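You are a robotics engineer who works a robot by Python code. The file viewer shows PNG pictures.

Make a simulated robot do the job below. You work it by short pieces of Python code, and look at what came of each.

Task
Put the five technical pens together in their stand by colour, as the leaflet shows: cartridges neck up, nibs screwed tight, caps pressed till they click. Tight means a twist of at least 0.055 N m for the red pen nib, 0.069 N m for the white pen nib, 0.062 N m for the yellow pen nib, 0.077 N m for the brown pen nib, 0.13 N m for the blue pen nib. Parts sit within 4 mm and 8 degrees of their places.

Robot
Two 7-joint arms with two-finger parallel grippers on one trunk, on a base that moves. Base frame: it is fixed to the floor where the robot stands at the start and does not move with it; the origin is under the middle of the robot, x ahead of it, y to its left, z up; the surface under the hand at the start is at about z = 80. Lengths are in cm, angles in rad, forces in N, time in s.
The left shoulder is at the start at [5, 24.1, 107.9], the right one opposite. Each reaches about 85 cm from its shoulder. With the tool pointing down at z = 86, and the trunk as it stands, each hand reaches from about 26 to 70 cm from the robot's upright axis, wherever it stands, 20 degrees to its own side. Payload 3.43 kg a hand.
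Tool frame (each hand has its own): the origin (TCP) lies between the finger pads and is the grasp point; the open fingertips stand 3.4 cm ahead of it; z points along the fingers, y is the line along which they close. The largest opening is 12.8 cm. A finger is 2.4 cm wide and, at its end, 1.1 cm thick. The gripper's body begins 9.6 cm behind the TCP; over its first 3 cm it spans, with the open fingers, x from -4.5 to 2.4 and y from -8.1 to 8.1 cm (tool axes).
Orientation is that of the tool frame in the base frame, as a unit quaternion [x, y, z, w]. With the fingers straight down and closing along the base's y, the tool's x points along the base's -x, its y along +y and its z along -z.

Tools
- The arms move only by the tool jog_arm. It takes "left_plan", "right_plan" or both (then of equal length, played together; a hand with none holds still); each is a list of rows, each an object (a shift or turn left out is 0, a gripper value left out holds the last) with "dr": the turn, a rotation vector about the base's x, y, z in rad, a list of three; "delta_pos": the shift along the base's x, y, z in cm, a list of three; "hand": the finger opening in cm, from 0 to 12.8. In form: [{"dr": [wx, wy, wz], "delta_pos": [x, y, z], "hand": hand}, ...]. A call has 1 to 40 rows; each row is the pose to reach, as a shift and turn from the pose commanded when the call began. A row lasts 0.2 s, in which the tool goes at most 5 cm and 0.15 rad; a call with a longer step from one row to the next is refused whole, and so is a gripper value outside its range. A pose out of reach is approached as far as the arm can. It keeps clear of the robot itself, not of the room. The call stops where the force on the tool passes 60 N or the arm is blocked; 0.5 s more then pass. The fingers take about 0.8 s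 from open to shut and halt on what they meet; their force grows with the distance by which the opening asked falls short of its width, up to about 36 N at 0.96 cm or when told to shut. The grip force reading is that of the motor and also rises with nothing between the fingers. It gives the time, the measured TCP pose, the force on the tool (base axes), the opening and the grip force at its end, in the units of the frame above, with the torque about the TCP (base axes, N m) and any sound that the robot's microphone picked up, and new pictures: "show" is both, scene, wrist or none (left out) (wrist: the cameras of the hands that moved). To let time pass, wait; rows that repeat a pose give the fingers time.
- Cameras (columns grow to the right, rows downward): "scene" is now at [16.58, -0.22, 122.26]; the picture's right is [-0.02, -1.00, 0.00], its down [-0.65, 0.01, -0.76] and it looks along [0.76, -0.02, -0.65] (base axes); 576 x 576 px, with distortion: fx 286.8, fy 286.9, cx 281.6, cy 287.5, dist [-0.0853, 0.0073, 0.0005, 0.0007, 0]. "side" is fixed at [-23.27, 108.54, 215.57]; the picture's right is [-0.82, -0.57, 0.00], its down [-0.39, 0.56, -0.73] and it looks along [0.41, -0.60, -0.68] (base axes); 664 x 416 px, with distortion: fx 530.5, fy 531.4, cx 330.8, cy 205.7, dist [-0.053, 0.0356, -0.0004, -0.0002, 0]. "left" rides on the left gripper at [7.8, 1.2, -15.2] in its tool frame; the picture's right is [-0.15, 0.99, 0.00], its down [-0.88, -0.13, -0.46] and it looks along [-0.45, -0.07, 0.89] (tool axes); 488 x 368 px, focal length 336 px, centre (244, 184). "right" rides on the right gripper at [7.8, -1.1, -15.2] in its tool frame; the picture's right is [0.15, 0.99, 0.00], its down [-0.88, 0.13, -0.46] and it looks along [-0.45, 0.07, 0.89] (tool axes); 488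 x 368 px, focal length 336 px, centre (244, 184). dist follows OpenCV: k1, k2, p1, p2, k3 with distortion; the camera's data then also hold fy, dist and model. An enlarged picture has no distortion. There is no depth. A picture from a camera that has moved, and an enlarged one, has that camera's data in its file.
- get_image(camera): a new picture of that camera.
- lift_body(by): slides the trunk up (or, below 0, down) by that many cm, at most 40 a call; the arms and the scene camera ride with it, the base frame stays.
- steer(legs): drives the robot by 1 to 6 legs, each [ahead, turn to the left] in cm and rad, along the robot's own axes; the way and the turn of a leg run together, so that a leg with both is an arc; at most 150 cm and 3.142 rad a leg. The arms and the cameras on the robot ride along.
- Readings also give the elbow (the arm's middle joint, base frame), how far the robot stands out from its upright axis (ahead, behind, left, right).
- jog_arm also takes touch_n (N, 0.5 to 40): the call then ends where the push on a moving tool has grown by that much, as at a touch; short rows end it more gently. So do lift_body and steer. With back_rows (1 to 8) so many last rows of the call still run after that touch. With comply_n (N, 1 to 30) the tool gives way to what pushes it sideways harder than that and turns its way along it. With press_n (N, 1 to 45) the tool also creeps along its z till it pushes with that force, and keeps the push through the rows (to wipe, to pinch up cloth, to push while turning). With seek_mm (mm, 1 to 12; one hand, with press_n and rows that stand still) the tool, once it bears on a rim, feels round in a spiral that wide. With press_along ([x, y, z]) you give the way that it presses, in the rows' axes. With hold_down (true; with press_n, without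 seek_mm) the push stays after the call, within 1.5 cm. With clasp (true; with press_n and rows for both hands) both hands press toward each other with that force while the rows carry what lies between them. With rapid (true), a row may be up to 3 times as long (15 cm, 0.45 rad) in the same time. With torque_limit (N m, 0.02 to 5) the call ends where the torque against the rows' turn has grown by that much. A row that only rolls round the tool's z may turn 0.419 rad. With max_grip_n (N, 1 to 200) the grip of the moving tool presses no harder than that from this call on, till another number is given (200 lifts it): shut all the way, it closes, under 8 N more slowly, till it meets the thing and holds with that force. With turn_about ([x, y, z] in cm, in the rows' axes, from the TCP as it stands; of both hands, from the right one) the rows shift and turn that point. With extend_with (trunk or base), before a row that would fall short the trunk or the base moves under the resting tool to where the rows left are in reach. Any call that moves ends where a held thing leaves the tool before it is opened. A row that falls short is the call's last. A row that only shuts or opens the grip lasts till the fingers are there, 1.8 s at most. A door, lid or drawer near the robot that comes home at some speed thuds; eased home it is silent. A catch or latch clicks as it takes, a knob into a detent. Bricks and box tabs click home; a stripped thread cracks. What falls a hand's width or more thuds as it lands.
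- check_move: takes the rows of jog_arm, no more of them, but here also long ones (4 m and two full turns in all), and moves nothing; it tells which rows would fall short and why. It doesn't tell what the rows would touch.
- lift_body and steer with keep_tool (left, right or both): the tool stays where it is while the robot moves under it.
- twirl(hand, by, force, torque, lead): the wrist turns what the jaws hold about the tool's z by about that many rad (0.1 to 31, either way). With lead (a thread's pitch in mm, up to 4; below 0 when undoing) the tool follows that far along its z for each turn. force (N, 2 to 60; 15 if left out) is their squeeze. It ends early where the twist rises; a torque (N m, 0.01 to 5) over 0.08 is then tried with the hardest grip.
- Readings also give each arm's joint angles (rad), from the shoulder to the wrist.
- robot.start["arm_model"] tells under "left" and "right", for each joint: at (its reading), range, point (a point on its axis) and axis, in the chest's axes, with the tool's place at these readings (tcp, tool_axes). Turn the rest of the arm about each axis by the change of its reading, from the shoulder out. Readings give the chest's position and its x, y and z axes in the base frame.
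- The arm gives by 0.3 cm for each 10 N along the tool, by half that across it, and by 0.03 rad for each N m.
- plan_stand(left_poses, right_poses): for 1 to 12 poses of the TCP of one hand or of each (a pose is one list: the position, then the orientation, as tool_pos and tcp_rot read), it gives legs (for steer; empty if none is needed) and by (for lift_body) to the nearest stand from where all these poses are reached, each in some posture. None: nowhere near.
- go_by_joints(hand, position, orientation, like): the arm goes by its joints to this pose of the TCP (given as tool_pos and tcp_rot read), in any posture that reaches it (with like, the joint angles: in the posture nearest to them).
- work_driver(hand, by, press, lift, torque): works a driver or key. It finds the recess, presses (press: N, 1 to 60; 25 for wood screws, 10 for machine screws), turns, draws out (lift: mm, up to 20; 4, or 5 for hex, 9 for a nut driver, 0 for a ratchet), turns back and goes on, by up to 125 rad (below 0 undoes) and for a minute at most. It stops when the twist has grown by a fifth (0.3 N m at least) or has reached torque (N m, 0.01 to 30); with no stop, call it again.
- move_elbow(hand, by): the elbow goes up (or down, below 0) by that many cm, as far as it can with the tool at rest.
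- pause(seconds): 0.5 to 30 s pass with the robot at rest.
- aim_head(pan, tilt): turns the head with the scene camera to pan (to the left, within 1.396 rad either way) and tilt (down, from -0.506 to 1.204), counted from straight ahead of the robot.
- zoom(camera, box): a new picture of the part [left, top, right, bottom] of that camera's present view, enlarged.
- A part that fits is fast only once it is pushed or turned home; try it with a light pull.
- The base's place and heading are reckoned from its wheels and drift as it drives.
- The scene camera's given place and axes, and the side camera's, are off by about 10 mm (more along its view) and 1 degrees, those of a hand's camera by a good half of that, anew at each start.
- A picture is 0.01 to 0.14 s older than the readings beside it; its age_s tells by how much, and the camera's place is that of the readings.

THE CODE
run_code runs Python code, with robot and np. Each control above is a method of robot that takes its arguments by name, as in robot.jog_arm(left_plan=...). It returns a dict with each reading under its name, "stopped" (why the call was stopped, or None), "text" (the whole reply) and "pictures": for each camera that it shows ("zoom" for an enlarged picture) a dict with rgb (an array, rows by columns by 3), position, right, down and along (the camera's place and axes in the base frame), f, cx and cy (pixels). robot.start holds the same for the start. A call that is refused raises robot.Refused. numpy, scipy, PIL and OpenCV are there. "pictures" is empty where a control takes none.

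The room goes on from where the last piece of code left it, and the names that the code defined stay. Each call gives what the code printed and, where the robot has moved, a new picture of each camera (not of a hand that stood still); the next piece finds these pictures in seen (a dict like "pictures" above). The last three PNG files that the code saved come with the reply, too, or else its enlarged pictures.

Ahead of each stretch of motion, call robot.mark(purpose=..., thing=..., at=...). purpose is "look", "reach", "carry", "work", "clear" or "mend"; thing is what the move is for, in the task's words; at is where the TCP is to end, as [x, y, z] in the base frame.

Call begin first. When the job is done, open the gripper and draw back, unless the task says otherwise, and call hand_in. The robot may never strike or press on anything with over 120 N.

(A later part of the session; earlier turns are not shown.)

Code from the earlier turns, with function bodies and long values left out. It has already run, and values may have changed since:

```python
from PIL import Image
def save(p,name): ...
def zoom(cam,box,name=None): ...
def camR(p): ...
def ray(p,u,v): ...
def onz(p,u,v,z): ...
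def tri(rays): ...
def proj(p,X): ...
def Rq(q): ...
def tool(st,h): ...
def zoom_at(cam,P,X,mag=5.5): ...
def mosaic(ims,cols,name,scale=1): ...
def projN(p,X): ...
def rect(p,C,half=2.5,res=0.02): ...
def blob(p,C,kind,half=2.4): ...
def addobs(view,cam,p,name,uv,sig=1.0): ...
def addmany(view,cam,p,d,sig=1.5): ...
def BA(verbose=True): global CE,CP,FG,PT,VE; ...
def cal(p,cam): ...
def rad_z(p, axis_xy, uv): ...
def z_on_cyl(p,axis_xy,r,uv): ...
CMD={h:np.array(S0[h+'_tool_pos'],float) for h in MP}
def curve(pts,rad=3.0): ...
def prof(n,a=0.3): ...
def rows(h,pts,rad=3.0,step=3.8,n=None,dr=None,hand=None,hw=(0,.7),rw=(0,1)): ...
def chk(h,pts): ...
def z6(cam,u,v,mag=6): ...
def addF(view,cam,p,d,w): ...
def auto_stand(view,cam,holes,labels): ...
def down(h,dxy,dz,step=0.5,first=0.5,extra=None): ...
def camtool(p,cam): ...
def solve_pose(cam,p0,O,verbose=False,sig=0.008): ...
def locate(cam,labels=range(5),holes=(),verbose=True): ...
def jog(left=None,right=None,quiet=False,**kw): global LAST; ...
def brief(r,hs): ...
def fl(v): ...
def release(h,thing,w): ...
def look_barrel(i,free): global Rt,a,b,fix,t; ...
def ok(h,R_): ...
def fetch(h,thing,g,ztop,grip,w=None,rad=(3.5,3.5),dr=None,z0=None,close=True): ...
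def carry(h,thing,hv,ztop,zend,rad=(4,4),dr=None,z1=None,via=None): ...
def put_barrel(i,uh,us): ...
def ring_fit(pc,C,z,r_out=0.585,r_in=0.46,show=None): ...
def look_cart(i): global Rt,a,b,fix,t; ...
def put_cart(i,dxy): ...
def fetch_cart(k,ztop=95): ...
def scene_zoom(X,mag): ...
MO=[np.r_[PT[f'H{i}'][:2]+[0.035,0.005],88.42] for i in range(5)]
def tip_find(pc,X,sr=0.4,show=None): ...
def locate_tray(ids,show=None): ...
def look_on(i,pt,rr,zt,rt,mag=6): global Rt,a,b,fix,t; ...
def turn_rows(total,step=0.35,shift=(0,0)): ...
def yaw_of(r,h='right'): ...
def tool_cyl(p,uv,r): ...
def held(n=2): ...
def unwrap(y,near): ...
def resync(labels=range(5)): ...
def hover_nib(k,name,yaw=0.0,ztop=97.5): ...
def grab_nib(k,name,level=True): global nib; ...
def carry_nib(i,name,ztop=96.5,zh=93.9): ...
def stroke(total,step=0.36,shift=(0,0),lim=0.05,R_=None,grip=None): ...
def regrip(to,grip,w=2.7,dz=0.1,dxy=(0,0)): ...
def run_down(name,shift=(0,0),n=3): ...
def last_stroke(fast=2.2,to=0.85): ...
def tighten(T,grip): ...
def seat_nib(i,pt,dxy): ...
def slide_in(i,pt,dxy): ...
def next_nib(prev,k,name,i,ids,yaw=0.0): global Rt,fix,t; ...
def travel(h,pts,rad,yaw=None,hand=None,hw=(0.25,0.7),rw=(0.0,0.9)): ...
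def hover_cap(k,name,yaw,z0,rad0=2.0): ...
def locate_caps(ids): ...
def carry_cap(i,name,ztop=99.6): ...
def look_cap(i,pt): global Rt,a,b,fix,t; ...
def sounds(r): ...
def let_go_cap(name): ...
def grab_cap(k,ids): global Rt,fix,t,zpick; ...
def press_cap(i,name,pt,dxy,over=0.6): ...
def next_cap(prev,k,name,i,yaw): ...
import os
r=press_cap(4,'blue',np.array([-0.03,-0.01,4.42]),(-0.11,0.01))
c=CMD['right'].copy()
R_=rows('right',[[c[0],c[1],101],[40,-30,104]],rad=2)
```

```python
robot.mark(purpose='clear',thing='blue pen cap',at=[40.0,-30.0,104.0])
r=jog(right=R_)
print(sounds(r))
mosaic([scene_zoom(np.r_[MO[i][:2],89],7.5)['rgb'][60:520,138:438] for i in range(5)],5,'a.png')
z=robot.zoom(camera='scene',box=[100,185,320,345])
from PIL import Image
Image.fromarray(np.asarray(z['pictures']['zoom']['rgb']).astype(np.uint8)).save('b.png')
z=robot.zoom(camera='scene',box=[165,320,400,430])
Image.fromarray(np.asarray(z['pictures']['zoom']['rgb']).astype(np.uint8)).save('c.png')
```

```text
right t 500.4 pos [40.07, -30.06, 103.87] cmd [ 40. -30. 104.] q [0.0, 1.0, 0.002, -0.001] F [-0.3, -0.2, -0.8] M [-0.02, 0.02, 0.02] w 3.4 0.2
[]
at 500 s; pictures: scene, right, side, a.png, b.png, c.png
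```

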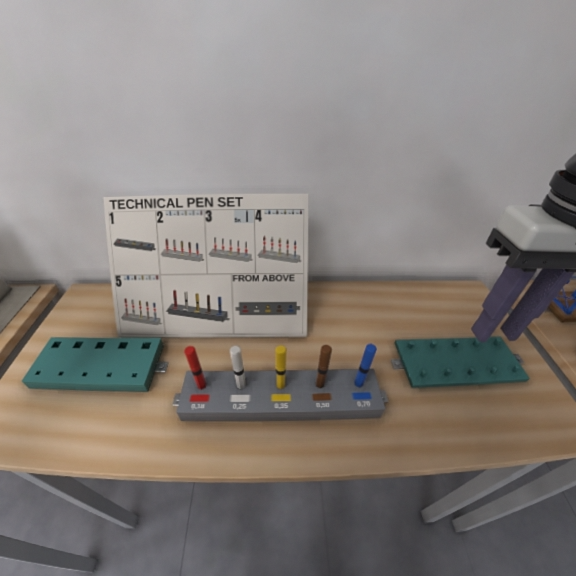

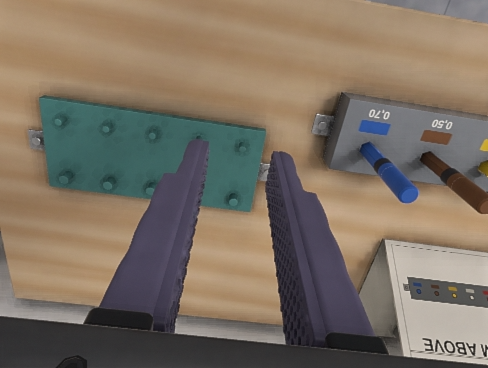

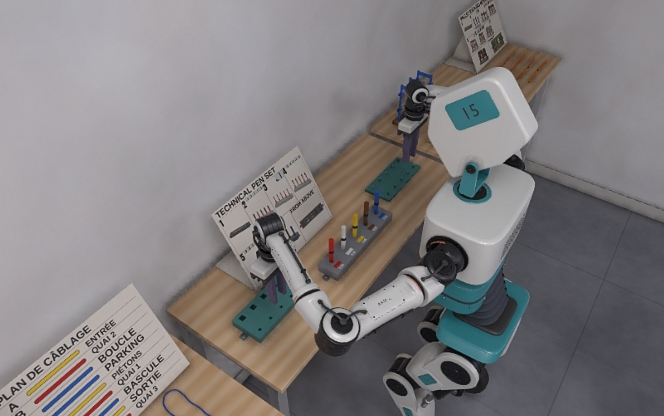

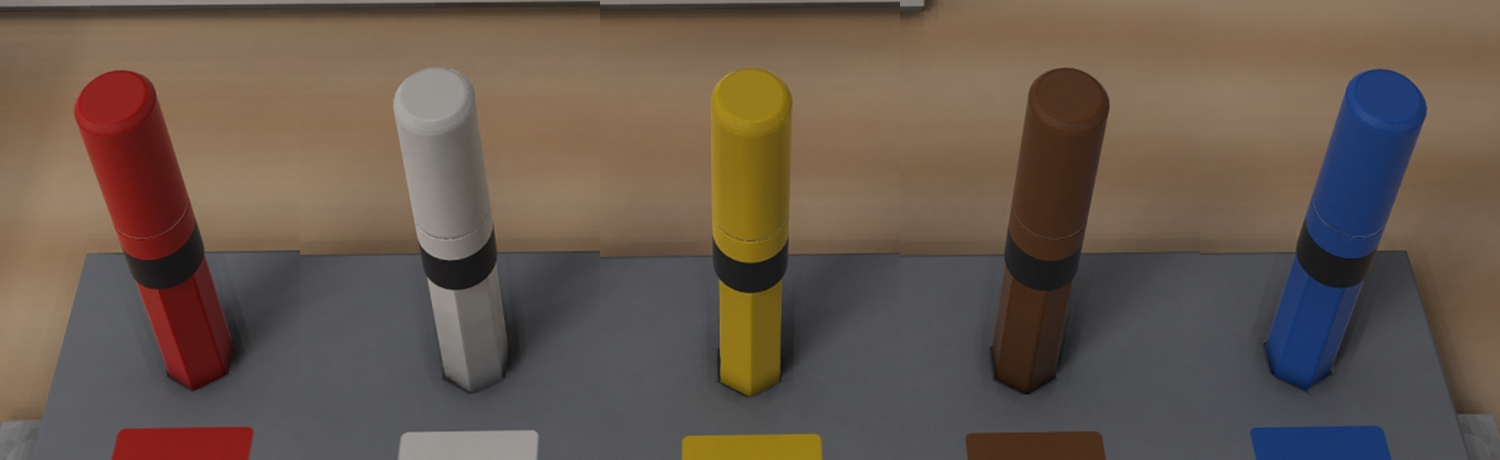

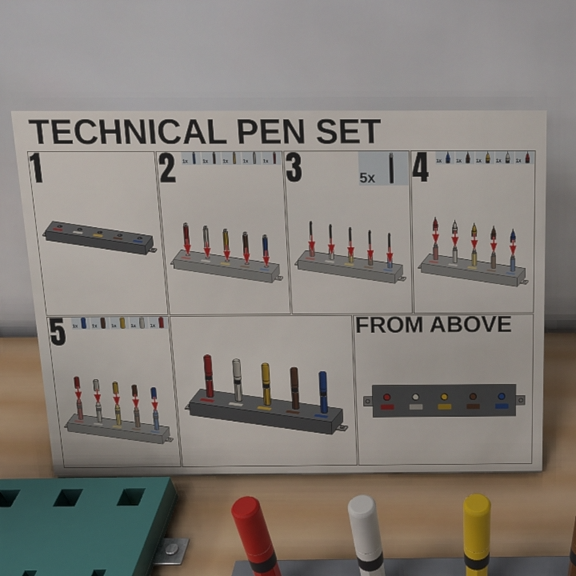

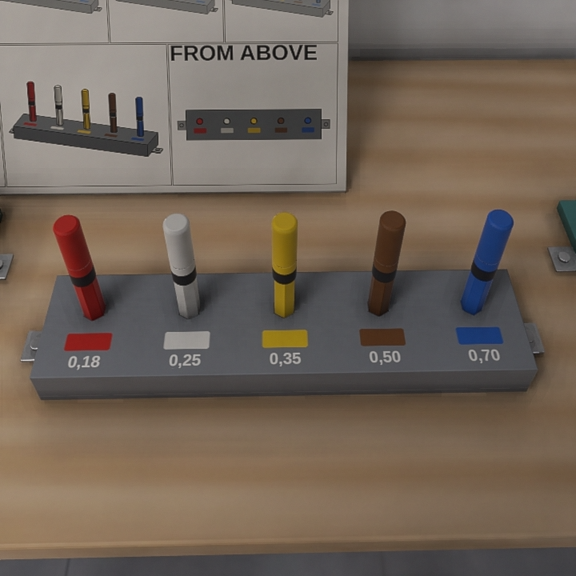

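Request:
hand_in()

```text
Handed in.
```

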